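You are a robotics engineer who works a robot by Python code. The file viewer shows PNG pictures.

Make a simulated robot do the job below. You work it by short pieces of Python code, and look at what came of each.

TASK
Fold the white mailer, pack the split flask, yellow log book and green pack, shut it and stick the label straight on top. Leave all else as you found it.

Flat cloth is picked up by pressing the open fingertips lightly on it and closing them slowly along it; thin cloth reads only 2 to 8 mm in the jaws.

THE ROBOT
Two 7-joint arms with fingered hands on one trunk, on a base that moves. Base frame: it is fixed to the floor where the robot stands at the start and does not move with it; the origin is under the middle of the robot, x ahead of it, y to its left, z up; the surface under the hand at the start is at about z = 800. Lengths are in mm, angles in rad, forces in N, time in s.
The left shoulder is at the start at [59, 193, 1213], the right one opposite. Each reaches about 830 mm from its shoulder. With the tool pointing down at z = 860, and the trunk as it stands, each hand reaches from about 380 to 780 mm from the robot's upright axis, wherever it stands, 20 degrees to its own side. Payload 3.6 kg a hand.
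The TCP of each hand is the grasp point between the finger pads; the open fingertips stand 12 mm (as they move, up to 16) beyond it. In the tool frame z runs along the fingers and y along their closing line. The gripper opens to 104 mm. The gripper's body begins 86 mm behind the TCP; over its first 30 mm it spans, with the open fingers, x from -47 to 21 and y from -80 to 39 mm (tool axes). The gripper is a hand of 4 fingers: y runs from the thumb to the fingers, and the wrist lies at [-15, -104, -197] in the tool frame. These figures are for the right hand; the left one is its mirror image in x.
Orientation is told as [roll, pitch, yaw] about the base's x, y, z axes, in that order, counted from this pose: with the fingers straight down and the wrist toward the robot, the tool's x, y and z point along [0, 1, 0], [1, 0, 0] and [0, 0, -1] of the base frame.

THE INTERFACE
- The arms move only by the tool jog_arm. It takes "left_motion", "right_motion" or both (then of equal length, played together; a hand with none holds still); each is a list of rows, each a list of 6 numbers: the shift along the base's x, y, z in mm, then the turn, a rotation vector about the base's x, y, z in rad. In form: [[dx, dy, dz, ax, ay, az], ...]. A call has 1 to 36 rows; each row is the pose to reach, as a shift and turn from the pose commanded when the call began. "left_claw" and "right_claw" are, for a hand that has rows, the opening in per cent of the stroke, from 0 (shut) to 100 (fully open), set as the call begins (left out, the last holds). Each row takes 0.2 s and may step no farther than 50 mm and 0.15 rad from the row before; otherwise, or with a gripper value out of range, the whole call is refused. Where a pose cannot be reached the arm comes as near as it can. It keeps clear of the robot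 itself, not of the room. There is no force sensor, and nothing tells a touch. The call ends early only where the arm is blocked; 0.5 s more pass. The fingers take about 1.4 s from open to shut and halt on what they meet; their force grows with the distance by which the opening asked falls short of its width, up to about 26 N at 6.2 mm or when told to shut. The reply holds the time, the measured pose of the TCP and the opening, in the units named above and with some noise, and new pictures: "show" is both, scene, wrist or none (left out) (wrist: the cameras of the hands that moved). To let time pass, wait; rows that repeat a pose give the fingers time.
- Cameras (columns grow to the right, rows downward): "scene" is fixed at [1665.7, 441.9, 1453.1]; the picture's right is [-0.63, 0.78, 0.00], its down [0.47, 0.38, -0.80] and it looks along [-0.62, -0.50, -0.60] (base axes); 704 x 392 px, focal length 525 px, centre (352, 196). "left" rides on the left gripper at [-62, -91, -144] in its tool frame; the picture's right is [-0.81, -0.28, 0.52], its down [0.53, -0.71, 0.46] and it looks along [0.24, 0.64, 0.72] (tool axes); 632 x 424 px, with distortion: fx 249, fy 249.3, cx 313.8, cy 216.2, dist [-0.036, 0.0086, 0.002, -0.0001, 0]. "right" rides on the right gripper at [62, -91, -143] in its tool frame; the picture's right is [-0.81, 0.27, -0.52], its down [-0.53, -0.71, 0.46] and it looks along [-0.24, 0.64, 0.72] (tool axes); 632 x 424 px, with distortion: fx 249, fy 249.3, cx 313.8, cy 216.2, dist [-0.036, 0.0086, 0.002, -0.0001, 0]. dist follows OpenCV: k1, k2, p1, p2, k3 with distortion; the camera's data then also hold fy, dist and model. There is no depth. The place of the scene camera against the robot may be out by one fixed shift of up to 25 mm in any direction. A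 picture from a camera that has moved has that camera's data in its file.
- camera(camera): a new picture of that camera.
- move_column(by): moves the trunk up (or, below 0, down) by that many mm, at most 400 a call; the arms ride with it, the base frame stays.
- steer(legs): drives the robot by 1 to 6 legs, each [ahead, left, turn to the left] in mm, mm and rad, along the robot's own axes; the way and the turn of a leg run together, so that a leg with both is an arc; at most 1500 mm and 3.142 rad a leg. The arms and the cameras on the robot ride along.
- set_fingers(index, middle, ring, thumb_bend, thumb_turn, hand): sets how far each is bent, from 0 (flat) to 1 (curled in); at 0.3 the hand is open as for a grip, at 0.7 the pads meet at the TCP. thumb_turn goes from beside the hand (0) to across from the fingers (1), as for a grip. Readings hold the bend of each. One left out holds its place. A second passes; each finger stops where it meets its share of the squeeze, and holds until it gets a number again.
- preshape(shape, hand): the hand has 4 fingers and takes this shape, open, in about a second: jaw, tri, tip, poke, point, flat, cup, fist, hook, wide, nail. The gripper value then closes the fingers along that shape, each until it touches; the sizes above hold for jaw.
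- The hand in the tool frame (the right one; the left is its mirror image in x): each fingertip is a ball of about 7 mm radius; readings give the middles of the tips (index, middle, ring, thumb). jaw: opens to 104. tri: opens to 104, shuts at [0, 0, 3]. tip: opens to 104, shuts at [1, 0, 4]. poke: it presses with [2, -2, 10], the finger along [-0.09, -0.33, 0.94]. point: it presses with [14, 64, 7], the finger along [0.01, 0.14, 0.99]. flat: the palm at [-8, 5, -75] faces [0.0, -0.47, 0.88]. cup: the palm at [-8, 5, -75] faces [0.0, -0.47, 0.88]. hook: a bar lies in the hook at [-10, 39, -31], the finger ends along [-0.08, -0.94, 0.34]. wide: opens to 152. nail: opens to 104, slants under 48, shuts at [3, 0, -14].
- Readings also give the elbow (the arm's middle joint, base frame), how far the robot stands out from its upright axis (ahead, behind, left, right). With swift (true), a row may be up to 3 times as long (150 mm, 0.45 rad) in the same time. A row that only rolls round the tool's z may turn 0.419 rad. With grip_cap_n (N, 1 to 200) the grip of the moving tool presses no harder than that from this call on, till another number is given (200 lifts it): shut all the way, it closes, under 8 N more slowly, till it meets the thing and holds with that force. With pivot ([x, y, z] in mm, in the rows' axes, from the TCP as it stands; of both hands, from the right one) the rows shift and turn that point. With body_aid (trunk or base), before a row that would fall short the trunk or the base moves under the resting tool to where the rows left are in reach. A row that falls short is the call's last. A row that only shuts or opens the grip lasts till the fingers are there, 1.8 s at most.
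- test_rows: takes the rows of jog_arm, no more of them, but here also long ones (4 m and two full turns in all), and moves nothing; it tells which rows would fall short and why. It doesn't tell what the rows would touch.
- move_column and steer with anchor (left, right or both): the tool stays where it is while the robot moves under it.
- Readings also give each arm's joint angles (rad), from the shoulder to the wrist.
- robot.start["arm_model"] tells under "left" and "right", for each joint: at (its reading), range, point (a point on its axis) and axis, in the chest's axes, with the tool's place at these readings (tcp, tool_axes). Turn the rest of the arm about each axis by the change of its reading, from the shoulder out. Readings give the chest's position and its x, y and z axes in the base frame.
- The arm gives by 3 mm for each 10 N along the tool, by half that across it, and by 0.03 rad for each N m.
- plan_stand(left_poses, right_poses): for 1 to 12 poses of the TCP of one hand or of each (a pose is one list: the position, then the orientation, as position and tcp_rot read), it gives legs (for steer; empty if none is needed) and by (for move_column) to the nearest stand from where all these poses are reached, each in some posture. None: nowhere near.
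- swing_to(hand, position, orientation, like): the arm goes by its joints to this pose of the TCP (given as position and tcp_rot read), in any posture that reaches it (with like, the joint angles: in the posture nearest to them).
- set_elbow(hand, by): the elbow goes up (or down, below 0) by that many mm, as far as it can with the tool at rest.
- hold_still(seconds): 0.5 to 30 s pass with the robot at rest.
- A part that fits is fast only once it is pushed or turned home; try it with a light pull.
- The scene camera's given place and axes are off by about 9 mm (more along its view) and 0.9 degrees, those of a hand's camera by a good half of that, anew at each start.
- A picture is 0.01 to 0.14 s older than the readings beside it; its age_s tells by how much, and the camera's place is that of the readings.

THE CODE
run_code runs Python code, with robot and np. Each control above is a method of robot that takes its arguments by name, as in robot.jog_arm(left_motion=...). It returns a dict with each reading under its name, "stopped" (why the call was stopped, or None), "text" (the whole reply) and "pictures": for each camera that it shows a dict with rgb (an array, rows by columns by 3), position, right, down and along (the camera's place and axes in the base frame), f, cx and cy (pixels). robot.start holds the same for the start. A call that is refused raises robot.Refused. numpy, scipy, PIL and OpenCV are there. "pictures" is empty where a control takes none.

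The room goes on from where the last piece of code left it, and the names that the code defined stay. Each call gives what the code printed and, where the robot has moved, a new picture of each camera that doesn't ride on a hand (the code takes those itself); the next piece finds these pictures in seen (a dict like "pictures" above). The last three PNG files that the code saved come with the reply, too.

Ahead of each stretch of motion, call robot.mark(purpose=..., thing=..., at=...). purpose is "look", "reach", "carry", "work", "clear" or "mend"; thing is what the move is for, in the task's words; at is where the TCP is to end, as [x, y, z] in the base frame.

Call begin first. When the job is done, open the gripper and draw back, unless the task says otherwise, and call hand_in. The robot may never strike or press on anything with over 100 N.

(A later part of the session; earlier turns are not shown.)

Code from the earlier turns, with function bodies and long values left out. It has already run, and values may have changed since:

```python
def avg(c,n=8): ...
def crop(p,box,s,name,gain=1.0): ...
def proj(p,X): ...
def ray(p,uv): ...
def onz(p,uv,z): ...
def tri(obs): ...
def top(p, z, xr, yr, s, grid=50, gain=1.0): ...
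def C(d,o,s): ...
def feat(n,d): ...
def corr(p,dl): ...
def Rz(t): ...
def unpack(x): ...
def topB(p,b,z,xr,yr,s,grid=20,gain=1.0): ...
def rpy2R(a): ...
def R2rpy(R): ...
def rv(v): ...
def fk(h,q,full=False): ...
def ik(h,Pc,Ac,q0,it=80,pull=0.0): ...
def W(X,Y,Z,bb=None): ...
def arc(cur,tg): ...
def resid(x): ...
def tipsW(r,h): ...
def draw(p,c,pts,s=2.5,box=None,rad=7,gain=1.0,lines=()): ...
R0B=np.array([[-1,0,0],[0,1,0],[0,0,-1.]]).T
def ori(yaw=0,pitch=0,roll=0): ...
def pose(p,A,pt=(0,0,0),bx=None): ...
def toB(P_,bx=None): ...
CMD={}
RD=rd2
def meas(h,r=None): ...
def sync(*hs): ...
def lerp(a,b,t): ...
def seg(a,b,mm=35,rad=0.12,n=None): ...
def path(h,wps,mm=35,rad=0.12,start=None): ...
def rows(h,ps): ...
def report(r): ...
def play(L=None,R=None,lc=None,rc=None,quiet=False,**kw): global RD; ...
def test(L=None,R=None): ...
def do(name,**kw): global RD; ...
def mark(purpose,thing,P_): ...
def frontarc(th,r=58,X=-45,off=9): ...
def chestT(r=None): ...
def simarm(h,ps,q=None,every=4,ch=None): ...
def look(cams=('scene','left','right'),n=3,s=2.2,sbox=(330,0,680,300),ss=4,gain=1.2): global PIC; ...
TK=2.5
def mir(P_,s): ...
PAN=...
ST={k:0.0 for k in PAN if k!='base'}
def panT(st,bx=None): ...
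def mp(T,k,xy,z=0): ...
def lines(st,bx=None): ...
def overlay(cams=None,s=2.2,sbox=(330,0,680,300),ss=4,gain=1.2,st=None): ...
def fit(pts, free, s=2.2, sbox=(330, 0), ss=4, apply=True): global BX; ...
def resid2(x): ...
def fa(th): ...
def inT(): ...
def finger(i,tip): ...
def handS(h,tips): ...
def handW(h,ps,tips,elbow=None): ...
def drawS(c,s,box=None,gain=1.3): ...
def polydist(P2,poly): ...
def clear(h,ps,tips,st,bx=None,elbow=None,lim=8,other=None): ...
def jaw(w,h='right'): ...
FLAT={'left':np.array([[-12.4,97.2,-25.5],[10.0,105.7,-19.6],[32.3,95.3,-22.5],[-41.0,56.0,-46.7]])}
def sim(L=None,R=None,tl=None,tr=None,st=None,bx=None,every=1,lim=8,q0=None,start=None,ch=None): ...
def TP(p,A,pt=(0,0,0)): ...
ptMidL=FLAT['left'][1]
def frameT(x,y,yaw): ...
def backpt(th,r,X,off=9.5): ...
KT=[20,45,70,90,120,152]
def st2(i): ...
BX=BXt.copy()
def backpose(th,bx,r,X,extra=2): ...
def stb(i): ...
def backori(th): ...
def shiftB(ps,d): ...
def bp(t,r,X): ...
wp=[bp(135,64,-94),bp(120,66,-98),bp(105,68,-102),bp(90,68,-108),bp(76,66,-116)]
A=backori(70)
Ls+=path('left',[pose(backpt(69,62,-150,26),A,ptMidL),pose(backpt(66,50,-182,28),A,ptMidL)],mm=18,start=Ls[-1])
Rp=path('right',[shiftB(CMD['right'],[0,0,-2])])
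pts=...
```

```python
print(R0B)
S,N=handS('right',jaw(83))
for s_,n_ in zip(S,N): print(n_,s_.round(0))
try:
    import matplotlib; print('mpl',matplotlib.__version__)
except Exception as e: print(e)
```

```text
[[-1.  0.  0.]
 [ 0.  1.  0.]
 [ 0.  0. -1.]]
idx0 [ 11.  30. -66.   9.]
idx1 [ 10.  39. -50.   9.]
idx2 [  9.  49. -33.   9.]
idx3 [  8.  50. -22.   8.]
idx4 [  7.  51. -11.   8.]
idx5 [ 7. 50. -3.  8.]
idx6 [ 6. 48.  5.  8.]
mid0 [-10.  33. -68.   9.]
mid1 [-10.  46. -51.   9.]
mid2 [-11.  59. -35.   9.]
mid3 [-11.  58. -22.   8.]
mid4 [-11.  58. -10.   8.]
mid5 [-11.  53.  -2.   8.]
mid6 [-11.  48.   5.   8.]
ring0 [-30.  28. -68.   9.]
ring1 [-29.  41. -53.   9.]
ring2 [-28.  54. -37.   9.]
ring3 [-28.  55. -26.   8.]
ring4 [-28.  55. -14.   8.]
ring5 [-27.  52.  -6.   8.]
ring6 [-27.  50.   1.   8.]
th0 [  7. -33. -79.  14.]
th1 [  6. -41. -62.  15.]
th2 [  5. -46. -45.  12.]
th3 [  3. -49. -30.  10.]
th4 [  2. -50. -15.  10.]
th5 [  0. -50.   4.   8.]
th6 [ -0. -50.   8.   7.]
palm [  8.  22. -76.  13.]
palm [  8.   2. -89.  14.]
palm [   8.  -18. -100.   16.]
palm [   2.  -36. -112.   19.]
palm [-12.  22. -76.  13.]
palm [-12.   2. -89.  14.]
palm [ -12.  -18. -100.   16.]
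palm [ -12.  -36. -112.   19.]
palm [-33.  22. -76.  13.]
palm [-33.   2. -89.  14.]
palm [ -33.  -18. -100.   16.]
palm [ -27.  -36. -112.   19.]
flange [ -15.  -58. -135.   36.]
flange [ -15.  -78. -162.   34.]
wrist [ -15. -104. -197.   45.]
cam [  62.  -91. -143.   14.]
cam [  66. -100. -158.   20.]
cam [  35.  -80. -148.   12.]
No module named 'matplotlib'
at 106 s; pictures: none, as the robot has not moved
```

```python
def earpose(h,k,phi,A,tips,pt,r,s,st=None,bx=None,press=0,names=('idx','mid','rin')):
    st=dict(st or ST); st[k]=phi; bx=BX if bx is None else bx; T=panT(st,bx)
    sx=-1 if k[2]=='l' else 1; sy=1 if k[1]=='B' else -1
    p=mp(T,k,(sx*(123.2+r),sy*(82+s)),-TK); n=-T[k][0][:,2]
    Aw=Rz(bx[3])@A
    for off in np.arange(40,-1,-0.5):
        ps=(p+n*off-Aw@np.array(pt),Aw); Pw,R_,N=handW(h,ps,tips)
        l=(Pw-T[k][1])@T[k][0]; d=np.hypot(polydist(l[:,:2],PAN[k][3]),l[:,2]+1)-R_-1
        if min(d[i] for i,nm in enumerate(N) if nm[:3] in names)<=0: break
    return (ps[0]-n*press,Aw)
print(KT,TK)
holdR=pose((40,-8,10),ori(72,0,0))
tR=jaw(92)
print(toB(np.array(tR)@holdR[1].T+holdR[0]).round(0))
st0=dict(ST); st0['F']=83
PH=[5,20,40,60,80,100,120,135,150]
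YW=[-99,-98,-95,-88,-78,-66,-54,-45,-36]; RO=[-30,-27,-22,-15,-8,-3,0,0,0]; PI=[16,14,10,6,2,0,0,0,0]
ptIdxL=FLAT['left'][0]
Lb=[earpose('left','EBl',p,ori(y,pi,ro),FLAT['left'],ptIdxL,r,s,st0) for p,y,ro,pi,r,s in zip(PH,YW,RO,PI,[58,57,56,56,55,54,52,52,52],[45,43,40,38,36,36,36,36,36])]
for p,ps in zip(PH,Lb): print(p,toB(FLAT['left']@ps[1].T+ps[0]).round(0).tolist())
q=sim(L=Lb,R=[holdR],tl=FLAT['left'],tr=tR,st=lambda i:{**st0,'EBl':PH[i]},lim=12)
print(toB(FLAT['left']@CMD['left'][1].T+CMD['left'][0]).round(0))
```

```text
[20, 45, 70, 90, 120, 152] 2.5
[[-12.   3.   5.]
 [ -7.  19.   5.]
 [ -3.  34.   9.]
 [ 91. -25.   6.]]
5 [[-182.0, 102.0, 41.0], [-167.0, 117.0, 28.0], [-171.0, 138.0, 17.0], [-232.0, 96.0, 62.0]]
20 [[-180.0, 88.0, 45.0], [-165.0, 103.0, 33.0], [-171.0, 125.0, 23.0], [-229.0, 79.0, 66.0]]
40 [[-171.0, 70.0, 50.0], [-159.0, 88.0, 37.0], [-166.0, 110.0, 30.0], [-219.0, 56.0, 72.0]]
60 [[-158.0, 56.0, 53.0], [-149.0, 76.0, 43.0], [-160.0, 98.0, 39.0], [-201.0, 32.0, 77.0]]
80 [[-140.0, 47.0, 55.0], [-136.0, 70.0, 46.0], [-151.0, 90.0, 46.0], [-176.0, 14.0, 78.0]]
100 [[-125.0, 45.0, 56.0], [-126.0, 69.0, 49.0], [-145.0, 85.0, 50.0], [-151.0, 3.0, 78.0]]
120 [[-110.0, 48.0, 55.0], [-116.0, 71.0, 49.0], [-137.0, 83.0, 52.0], [-126.0, 1.0, 76.0]]
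135 [[-98.0, 51.0, 53.0], [-108.0, 73.0, 47.0], [-131.0, 81.0, 50.0], [-107.0, 2.0, 74.0]]
150 [[-88.0, 57.0, 51.0], [-101.0, 77.0, 45.0], [-125.0, 81.0, 48.0], [-89.0, 7.0, 72.0]]
0  L q4=1.0 q6=-1.6 {EBl: idx6:-0o, table: ring6:9} R q4=1.0 q6=-1.3 {base: th6:-7i, table: th6:-5}
1  L q4=1.2 q6=-1.5 {EBl: idx6:-0o} R q4=1.0 q6=-1.3 {base: th6:-7i, table: th6:-5}
2  L q4=1.5 q6=-1.4 {EBl: idx6:-0o} R q4=1.0 q6=-1.3 {base: th6:-7i, table: th6:-5}
3  L q4=1.8 q6=-1.3 {EBl: idx6:-0o} R q4=1.0 q6=-1.3 {base: th6:-7i, table: th6:-5}
4  L q4=2.1 q6=-1.2 {EBl: idx6:-0o} R q4=1.0 q6=-1.3 {base: th6:-7i, table: th6:-5}
5  L q4=2.2 q6=-1.3 {EBl: mid6:-0o} R q4=1.0 q6=-1.3 {base: th6:-7i, table: th6:-5}
6  L q4=2.3 q6=-1.4 {EBl: mid6:-0o} R q4=1.0 q6=-1.3 {base: th6:-7i, table: th6:-5}
7  L q4=2.2 q6=-1.5 {EBl: mid6:-0o} R q4=1.0 q6=-1.3 {base: th6:-7i, table: th6:-5}
8  L q4=2.2 q6=-1.5 {B: ring6:10i, EBl: mid6:-0o} R q4=1.0 q6=-1.3 {base: th6:-7i, table: th6:-5}
[[-197.  108.   49.]
 [-182.  122.   35.]
 [-187.  144.   24.]
 [-248.  101.   69.]]
at 106 s; pictures: none, as the robot has not moved
```

```python
p0=toB(CMD['right'][0]); print(p0)
R=path('right',[pose((-46,-56,45),ori(0,5,0),),pose((-36,-56,92),ori(6,3,0)),pose((-15,-45,110),ori(26,1,0)),pose((22,-20,104),ori(56,0,0))],mm=40,rad=0.14)
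print(len(R))
q=sim(R=R,tr=RD['right_fingertips'],st=st0,lim=12)
test(R=R)
```

```text
[-47.63 -52.66   7.7 ]
10
0  R q4=2.1 q6=-1.1 {F: th5:-2o}
1  R q4=2.2 q6=-1.2 {F: th5:-5o}
2  R q4=2.2 q6=-1.2 {F: th6:-6o}
3  R q4=2.1 q6=-1.2 {F: th6:-1i}
4  R q4=2.0 q6=-1.2 {F: th6:7i}
5  R q4=2.0 q6=-1.2 {}
6  R q4=1.9 q6=-1.2 {}
7  R q4=1.8 q6=-1.2 {}
8  R q4=1.6 q6=-1.3 {}
9  R q4=1.5 q6=-1.4 {}
test: every row is in reach
right fingertips at the last pose, as now bent (base frame): [[741.0, 170.0, 900.0], [736.0, 153.0, 900.0], [730.0, 138.0, 904.0], [674.0, 177.0, 901.0]]
at 106 s; pictures: scene
```

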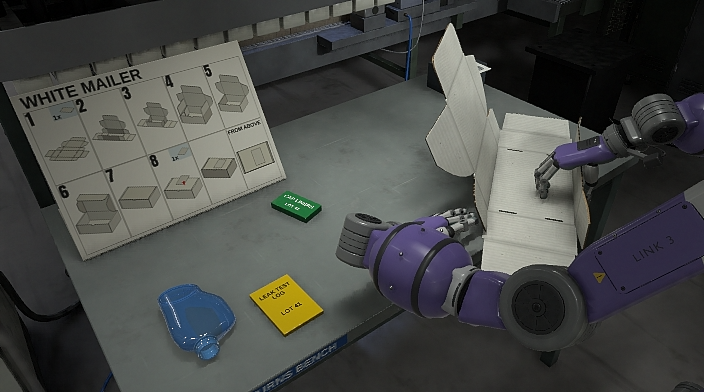

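```python
R=path('right',[pose((-47,-57,24),ori(0,6,0)),pose((-44,-70,58),ori(1,4,0)),pose((-34,-68,96),ori(9,3,0)),pose((-12,-50,112),ori(28,1,0)),pose((24,-20,104),ori(58,0,0))],mm=42,rad=0.14)
print(len(R))
q=sim(R=R,tr=RD['right_fingertips'],st=st0,lim=12)
mark('reach','white mailer (hold its base)',R[-1])
play(R=R)
ST['F']=83
look(); overlay()
```

```text
11
0  R q4=2.1 q6=-1.1 {base: th6:9i, F: th1:-2o}
1  R q4=2.2 q6=-1.2 {F: th5:11o}
2  R q4=2.2 q6=-1.2 {F: th5:7o}
3  R q4=2.2 q6=-1.2 {F: th6:6o}
4  R q4=2.1 q6=-1.2 {F: th6:4o}
5  R q4=2.0 q6=-1.2 {F: th6:8i}
6  R q4=2.0 q6=-1.2 {}
7  R q4=1.9 q6=-1.2 {}
8  R q4=1.7 q6=-1.2 {}
9  R q4=1.6 q6=-1.3 {}
10  R q4=1.5 q6=-1.4 {}
left tcp [-284.3  118.9   -6.5] err [-2.   0.2 -1.3] [-1.  7. -2.] w 0.0 bend [0.01, 0.0, 0.0, 0.32, 0.0] elbow [-520.   -9.  183.]
   tips [[-202.1, 108.0, 41.5], [-183.4, 122.6, 32.5], [-186.4, 144.6, 24.4], [-248.5, 101.2, 67.8]] q [ 0.84  0.58 -0.18  1.02  1.64 -1.65 -1.18]
right tcp [ 24.9 -20.1 105.2] err [ 0.9 -0.1  1.2] [-0.  4.  4.] w 49.3 bend [0.51, 0.51, 0.51, 0.52, 1.0] elbow [ 104. -349.  258.]
   tips [[-5.1, -8.6, 101.4], [3.4, 6.2, 101.3], [10.9, 20.1, 104.8], [53.0, -37.2, 101.2]] q [ 1.33  0.59 -0.88  1.49  1.54 -1.41 -0.98]
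t 108.5 stopped None chest [-320. -343.  421.] {"right joints allow a turn about the tool's z of": [2.269, -2.269]}
at 108 s; pictures: scene, scene.png, left.png, right.png
```

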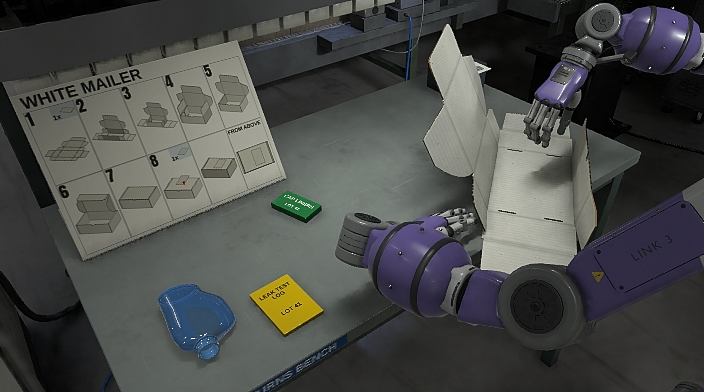

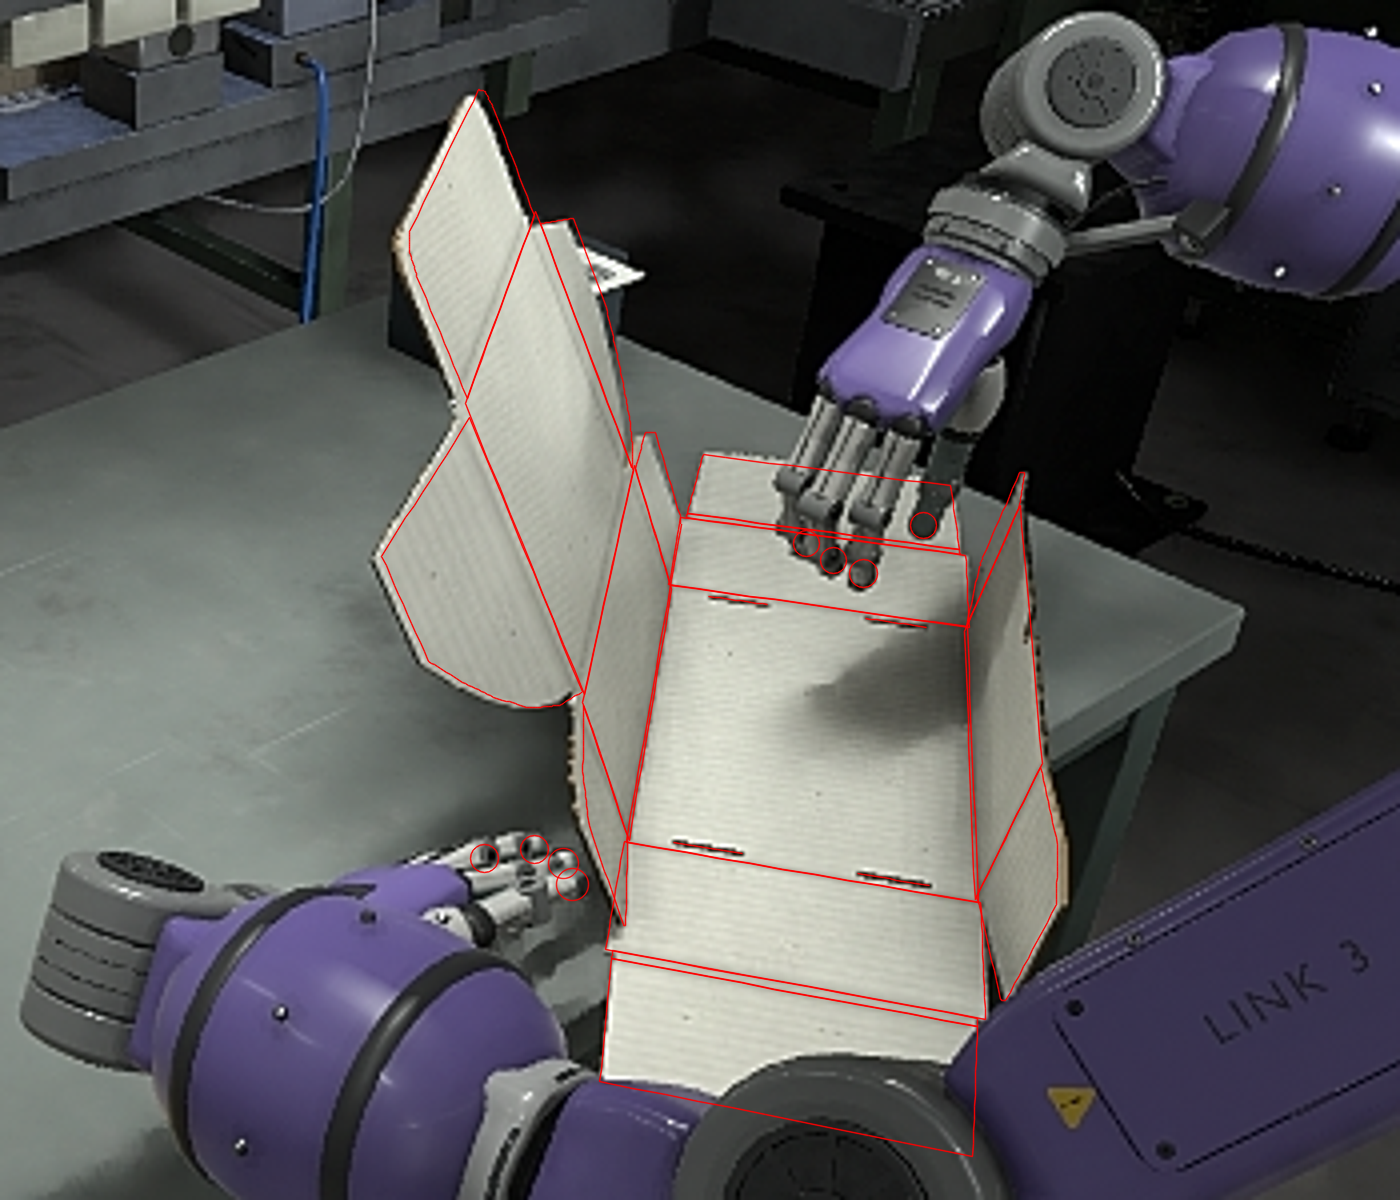

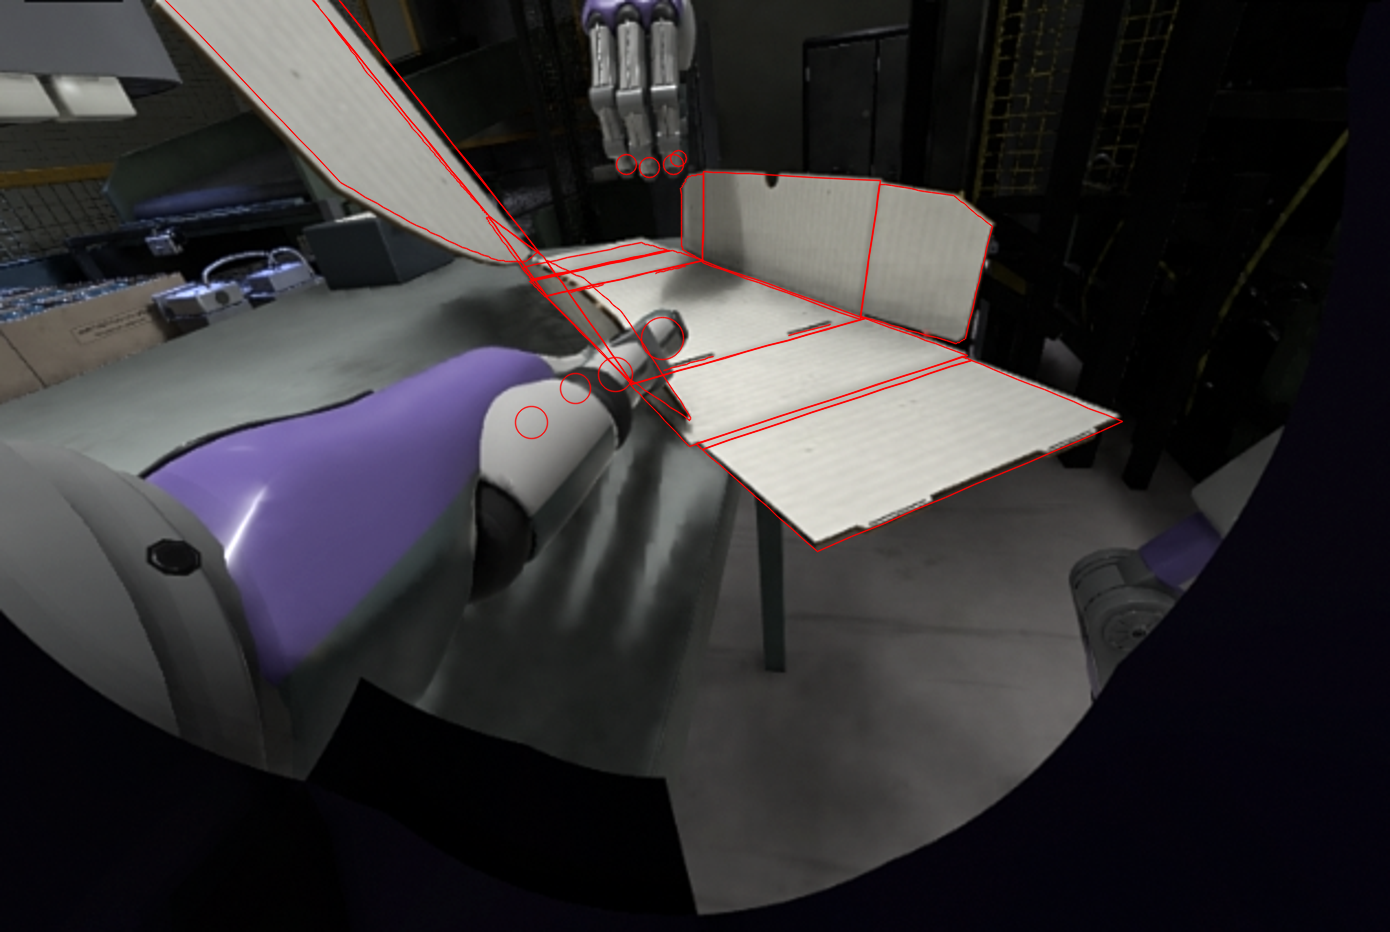

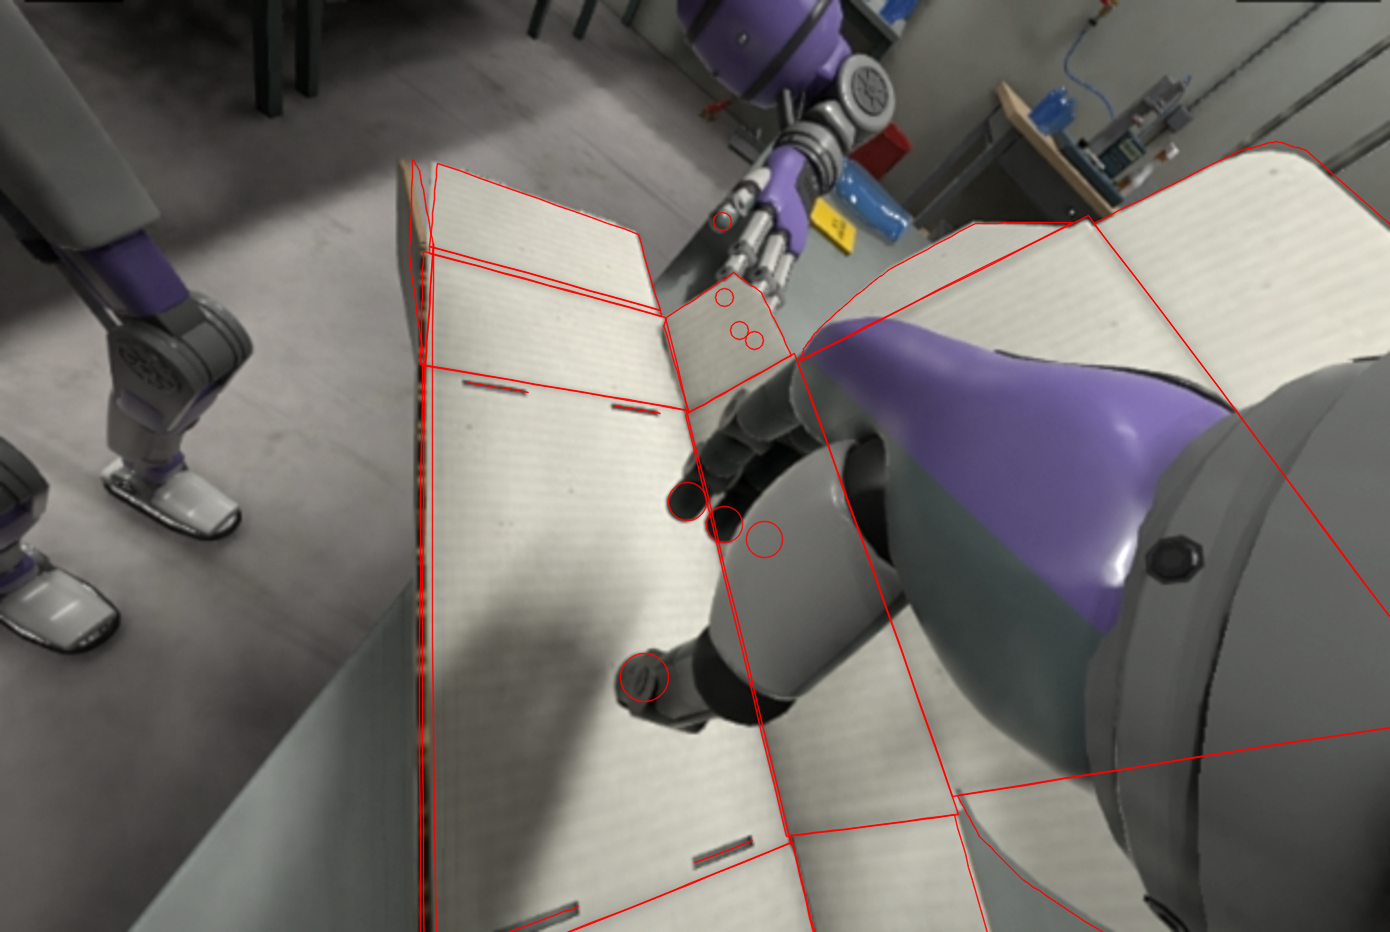

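```python
ST['B']=66.3; st0=dict(ST)
FL=FLAT['left']
PH=[5,20,35,50,65,80,95,110,125,140,153]
YW=np.interp(PH,[5,20,40,60,80,100,120,135,153],[-99,-98,-95,-89,-80,-69,-56,-46,-36]); RO=np.interp(PH,[5,20,60,100,120],[-30,-27,-15,-3,0]); PI=np.interp(PH,[5,20,60,100],[16,14,6,0])
rI=np.interp(PH,[5,60,80,110,153],[58,58,64,74,74])
Lb=[earpose('left','EBl',p,ori(y,pi,ro),FL,FL[0],r,s,st0) for p,y,ro,pi,r,s in zip(PH,YW,RO,PI,rI,np.interp(PH,[5,60,153],[45,40,40]))]
for p,ps in zip(PH,Lb):
    T=panT({**st0,'EBl':p}); l=((FL@ps[1].T+ps[0])-T['EBl'][1])@T['EBl'][0]
    print(p,toB(FL@ps[1].T+ps[0]).round(0).tolist(),'ear',(l*[-1,1,-1]-[123.2,82,0]).round(0)[:3].tolist())
q=sim(L=Lb,R=[holdR],tl=FL,tr=tR,st=lambda i:{**st0,'EBl':PH[i]},lim=12)
```

```text
5 [[-182.0, 103.0, 41.0], [-167.0, 117.0, 28.0], [-171.0, 139.0, 17.0], [-232.0, 97.0, 61.0]] ear [[58.0, 45.0, 9.0], [41.0, 39.0, 27.0], [44.0, 37.0, 51.0]]
20 [[-181.0, 88.0, 46.0], [-166.0, 104.0, 33.0], [-171.0, 126.0, 23.0], [-230.0, 79.0, 67.0]] ear [[58.0, 44.0, 9.0], [38.0, 38.0, 23.0], [35.0, 38.0, 47.0]]
35 [[-175.0, 74.0, 51.0], [-162.0, 92.0, 39.0], [-169.0, 114.0, 31.0], [-223.0, 61.0, 73.0]] ear [[58.0, 42.0, 9.0], [36.0, 38.0, 19.0], [28.0, 40.0, 42.0]]
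50 [[-167.0, 63.0, 54.0], [-156.0, 82.0, 43.0], [-165.0, 104.0, 38.0], [-212.0, 44.0, 77.0]] ear [[58.0, 41.0, 9.0], [34.0, 38.0, 15.0], [22.0, 42.0, 37.0]]
65 [[-155.0, 52.0, 58.0], [-147.0, 73.0, 48.0], [-158.0, 94.0, 45.0], [-198.0, 26.0, 82.0]] ear [[59.0, 40.0, 9.0], [35.0, 39.0, 11.0], [20.0, 45.0, 31.0]]
80 [[-143.0, 42.0, 63.0], [-138.0, 64.0, 54.0], [-152.0, 85.0, 53.0], [-180.0, 10.0, 86.0]] ear [[64.0, 40.0, 10.0], [39.0, 41.0, 9.0], [23.0, 48.0, 26.0]]
95 [[-128.0, 34.0, 66.0], [-127.0, 58.0, 58.0], [-144.0, 76.0, 59.0], [-159.0, -4.0, 89.0]] ear [[69.0, 40.0, 13.0], [45.0, 43.0, 9.0], [27.0, 51.0, 25.0]]
110 [[-111.0, 30.0, 68.0], [-114.0, 54.0, 61.0], [-133.0, 69.0, 64.0], [-134.0, -14.0, 90.0]] ear [[74.0, 40.0, 15.0], [50.0, 44.0, 9.0], [32.0, 52.0, 23.0]]
125 [[-94.0, 34.0, 66.0], [-100.0, 57.0, 60.0], [-122.0, 69.0, 63.0], [-109.0, -13.0, 87.0]] ear [[74.0, 40.0, 17.0], [51.0, 44.0, 9.0], [31.0, 51.0, 22.0]]
140 [[-78.0, 42.0, 63.0], [-89.0, 63.0, 57.0], [-112.0, 71.0, 60.0], [-86.0, -8.0, 84.0]] ear [[74.0, 40.0, 20.0], [52.0, 43.0, 9.0], [30.0, 49.0, 20.0]]
153 [[-67.0, 50.0, 59.0], [-80.0, 70.0, 53.0], [-104.0, 75.0, 56.0], [-68.0, 0.0, 80.0]] ear [[74.0, 40.0, 22.0], [53.0, 43.0, 9.0], [30.0, 47.0, 18.0]]
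0  L q4=1.0 q6=-1.6 {EBl: idx6:-0o, table: ring6:9} R q4=1.0 q6=-1.4 {base: th6:-7i, table: th6:-5}
1  L q4=1.2 q6=-1.5 {EBl: idx6:-0o} R q4=1.0 q6=-1.4 {base: th6:-7i, table: th6:-5}
2  L q4=1.5 q6=-1.4 {EBl: idx6:-0o} R q4=1.0 q6=-1.4 {base: th6:-7i, table: th6:-5}
3  L q4=1.7 q6=-1.3 {EBl: idx6:-0o} R q4=1.0 q6=-1.4 {base: th6:-7i, table: th6:-5}
4  L q4=1.9 q6=-1.2 {EBl: idx6:-1o} R q4=1.0 q6=-1.4 {base: th6:-7i, table: th6:-5}
5  L q4=2.1 q6=-1.2 {EBl: mid6:-0o} R q4=1.0 q6=-1.4 {base: th6:-7i, table: th6:-5}
6  L q4=2.2 q6=-1.3 {EBl: mid6:-0o} R q4=1.0 q6=-1.4 {base: th6:-7i, table: th6:-5}
7  L q4=2.3 q6=-1.4 {EBl: mid6:-0o} R q4=1.0 q6=-1.4 {base: th6:-7i, table: th6:-5}
8  L q4=2.3 q6=-1.5 {EBl: mid6:-0o} R q4=1.0 q6=-1.4 {base: th6:-7i, table: th6:-5}
9  L q4=2.2 q6=-1.6 {EBl: mid6:-0o} R q4=1.0 q6=-1.4 {base: th6:-7i, table: th6:-5}
10  L q4=2.1 q6=-1.6 {EBl: mid6:-0o} R q4=1.0 q6=-1.4 {base: th6:-7i, table: th6:-5}
at 108 s; pictures: none, as the robot has not moved
```

```python
R=path('right',[pose((38,-10,45),ori(71,0,0)),pose((40,-8,20),ori(72,0,0)),holdR],mm=32,rad=0.14)
L=[CMD['left']]*(len(R)-1)+path('left',Lb,mm=35,rad=0.145)
print(len(R),len(L))
mark('work','white mailer (left back ear)',L[-1])
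play(L=L,R=R,rc=88)
ST['EBl']=150
look(); overlay()
```

```text
4 19
left tcp [-136.2  -20.8   32.6] err [-2.4  0.1 -0.7] [-2. -3.  7.] w 96.0 bend [0.0, 0.0, 0.0, 0.32, 0.0] elbow [-461. -155.  105.]
   tips [[-71.0, 50.3, 57.3], [-83.0, 71.5, 52.3], [-105.9, 77.6, 56.9], [-69.9, 1.4, 79.8]] q [ 0.5   0.16 -0.62  2.15 -0.21 -1.6   0.61]
right tcp [42.7 -6.5 14.4] err [2.7 1.5 4.4] [ 8.  1. -0.] w 89.5 bend [0.35, 0.37, 0.35, 0.36, 0.98] elbow [  73. -303.  245.]
   tips [[-7.7, 3.1, 9.2], [-2.1, 20.5, 11.3], [0.8, 35.8, 14.0], [88.8, -22.4, 10.7]] q [ 1.34  0.42 -0.96  1.03  1.57 -1.43 -1.5 ]
t 112.7 stopped None chest [-320. -343.  422.] {"left joints allow a turn about the tool's z of": [4.363, -1.047], "right joints allow a turn about the tool's z of": [3.491, -0.698]}
at 113 s; pictures: scene, scene.png, left.png, right.png
```

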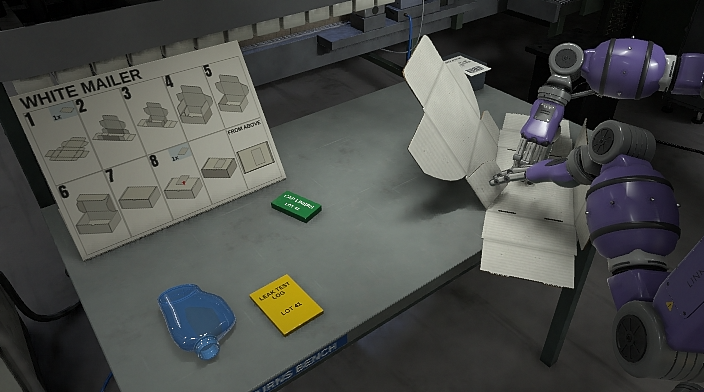

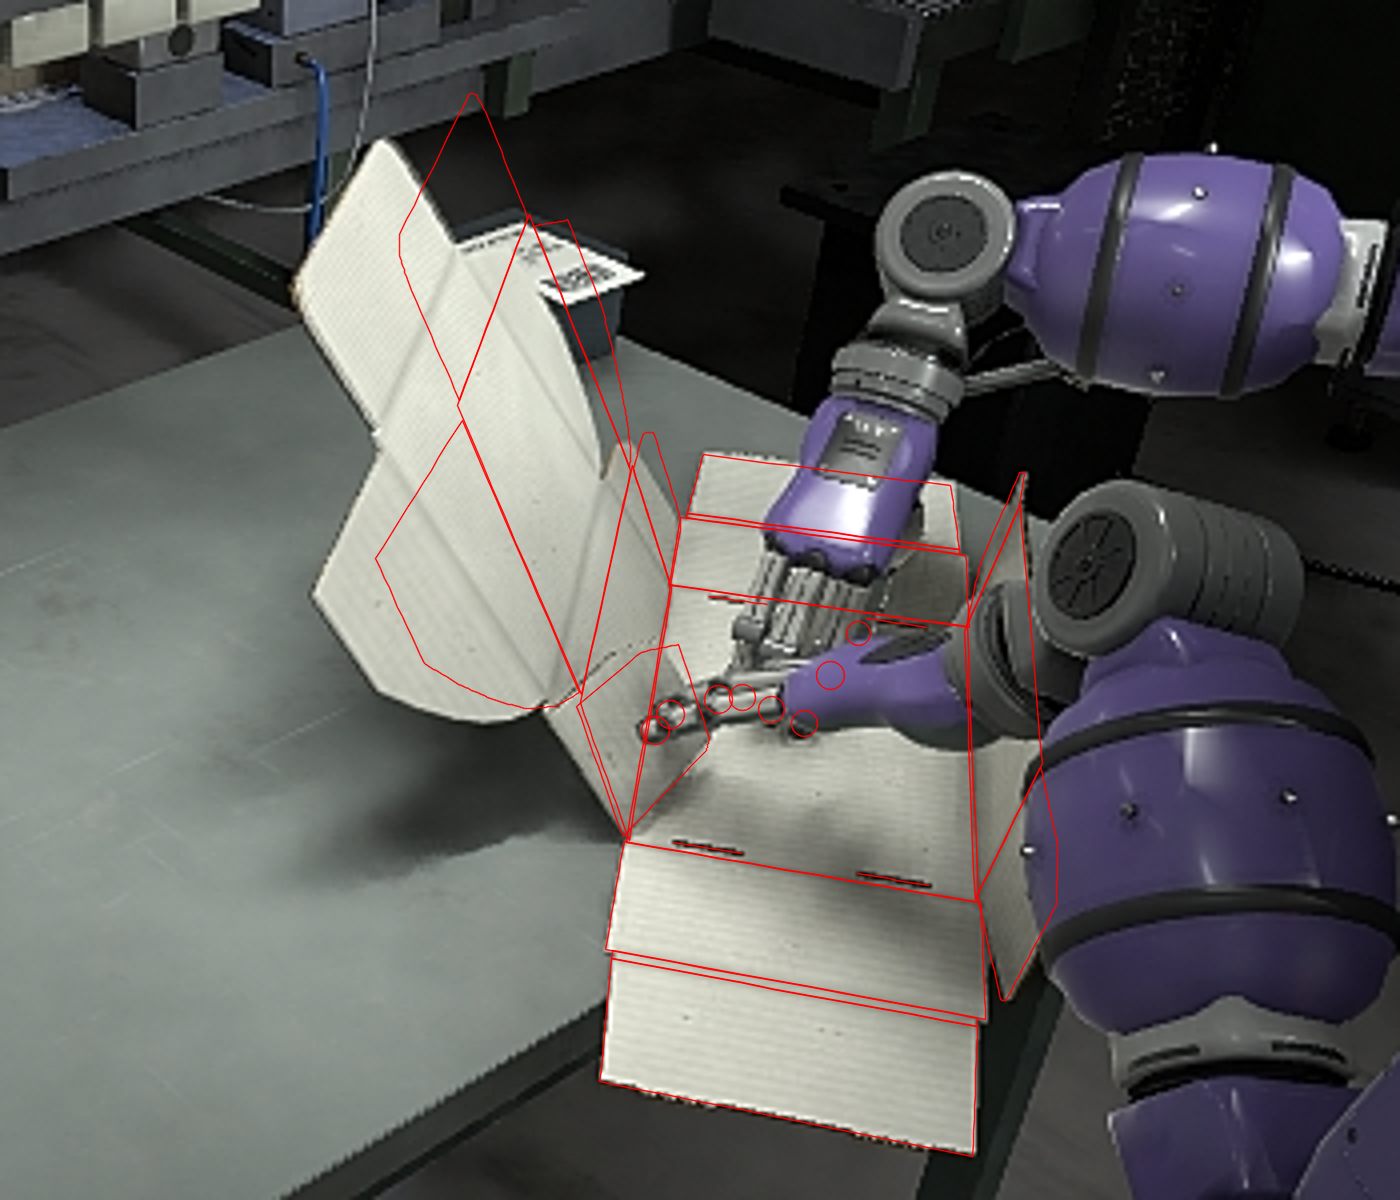

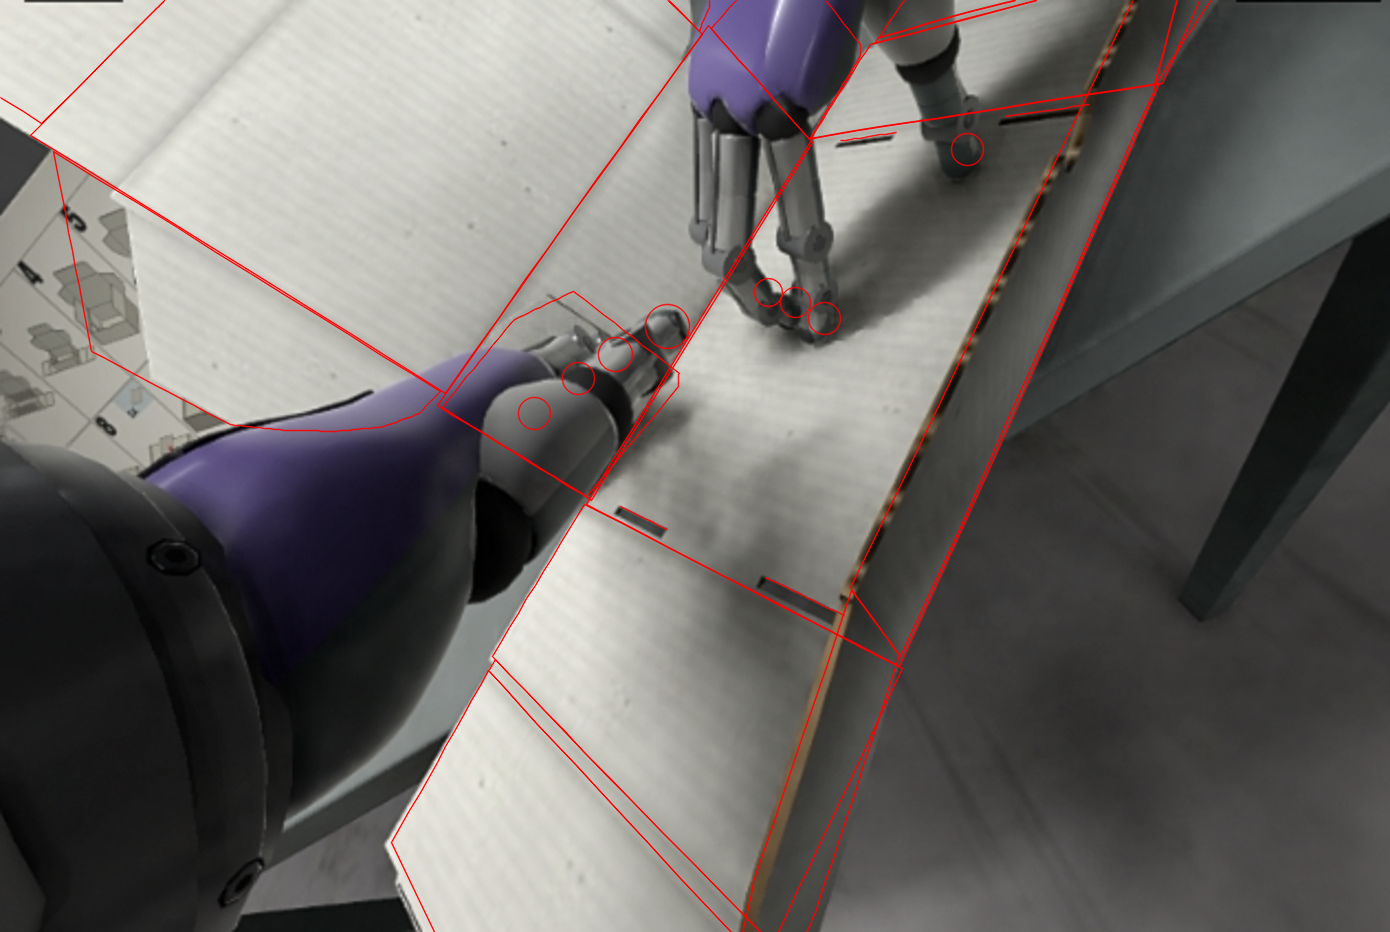

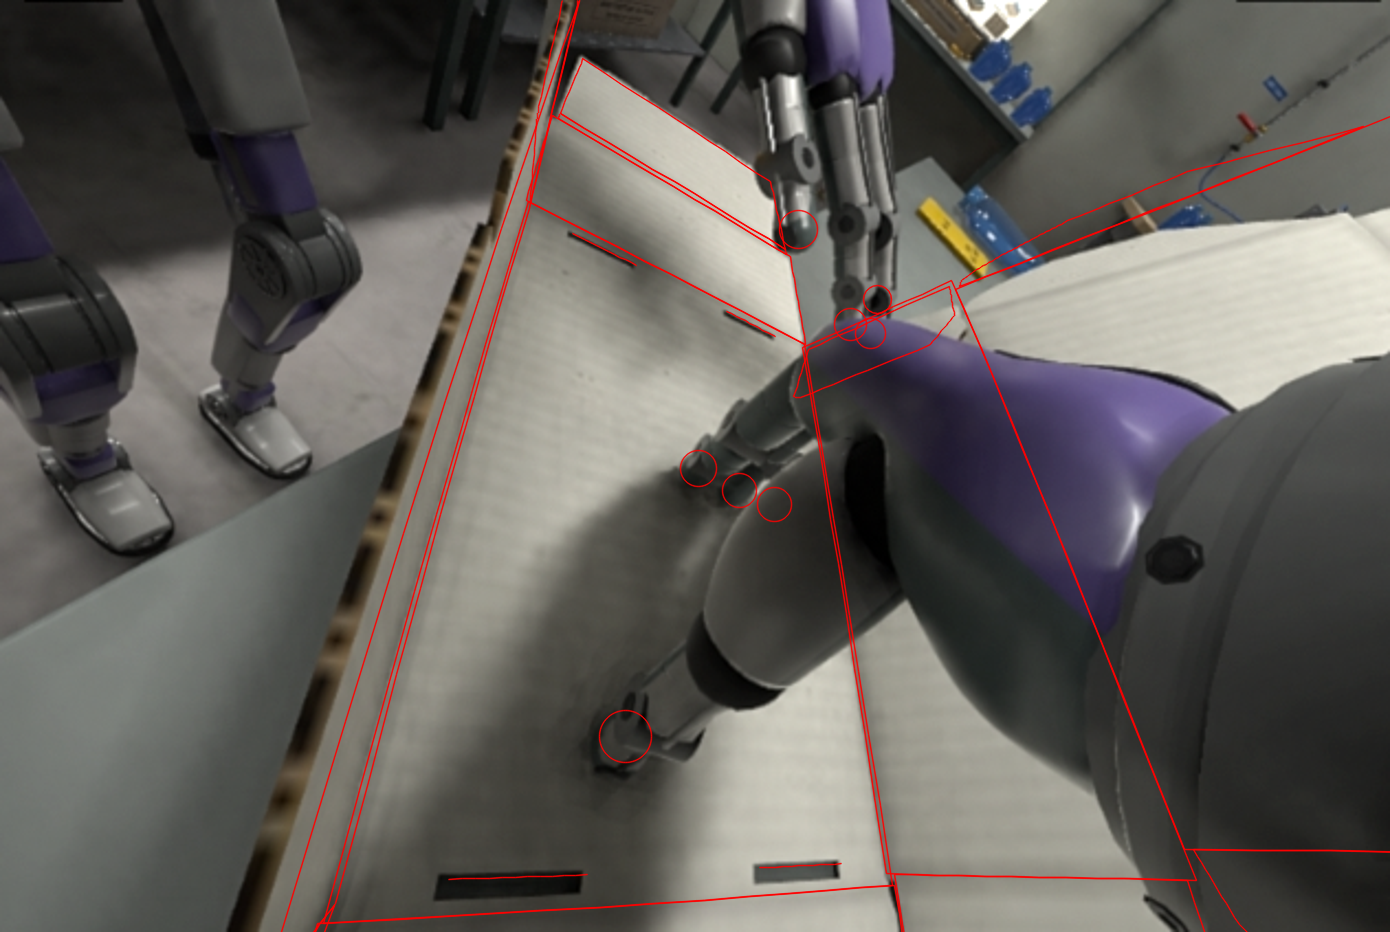

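```python
fit([('scene','Wl',(-189.1,291.9),(314,597)),('scene','L',(-116.5,325),(375,433)),('scene','B',(-123.2,165),(546,708)),('scene','T',(-96,401.5),(298,275)),('scene','T',(96,401.5),(378,142)),
     ('left','EBl',(-200.8,146.8),(548,294)),('left','L',(-116.5,325),(118,193))],['B','L','EBl','Wl'])
overlay()
crop(PIC['scene'],(440,130,560,230),10,'z.png',1.3)
```

```text
{'B': 54.8, 'L': -0.7, 'EBl': 141.9, 'Wl': -32.5} res [0.4 1.2 0.9 1.9 1.1 0.7 4. ]
at 113 s; pictures: left.png, right.png, z.png
```

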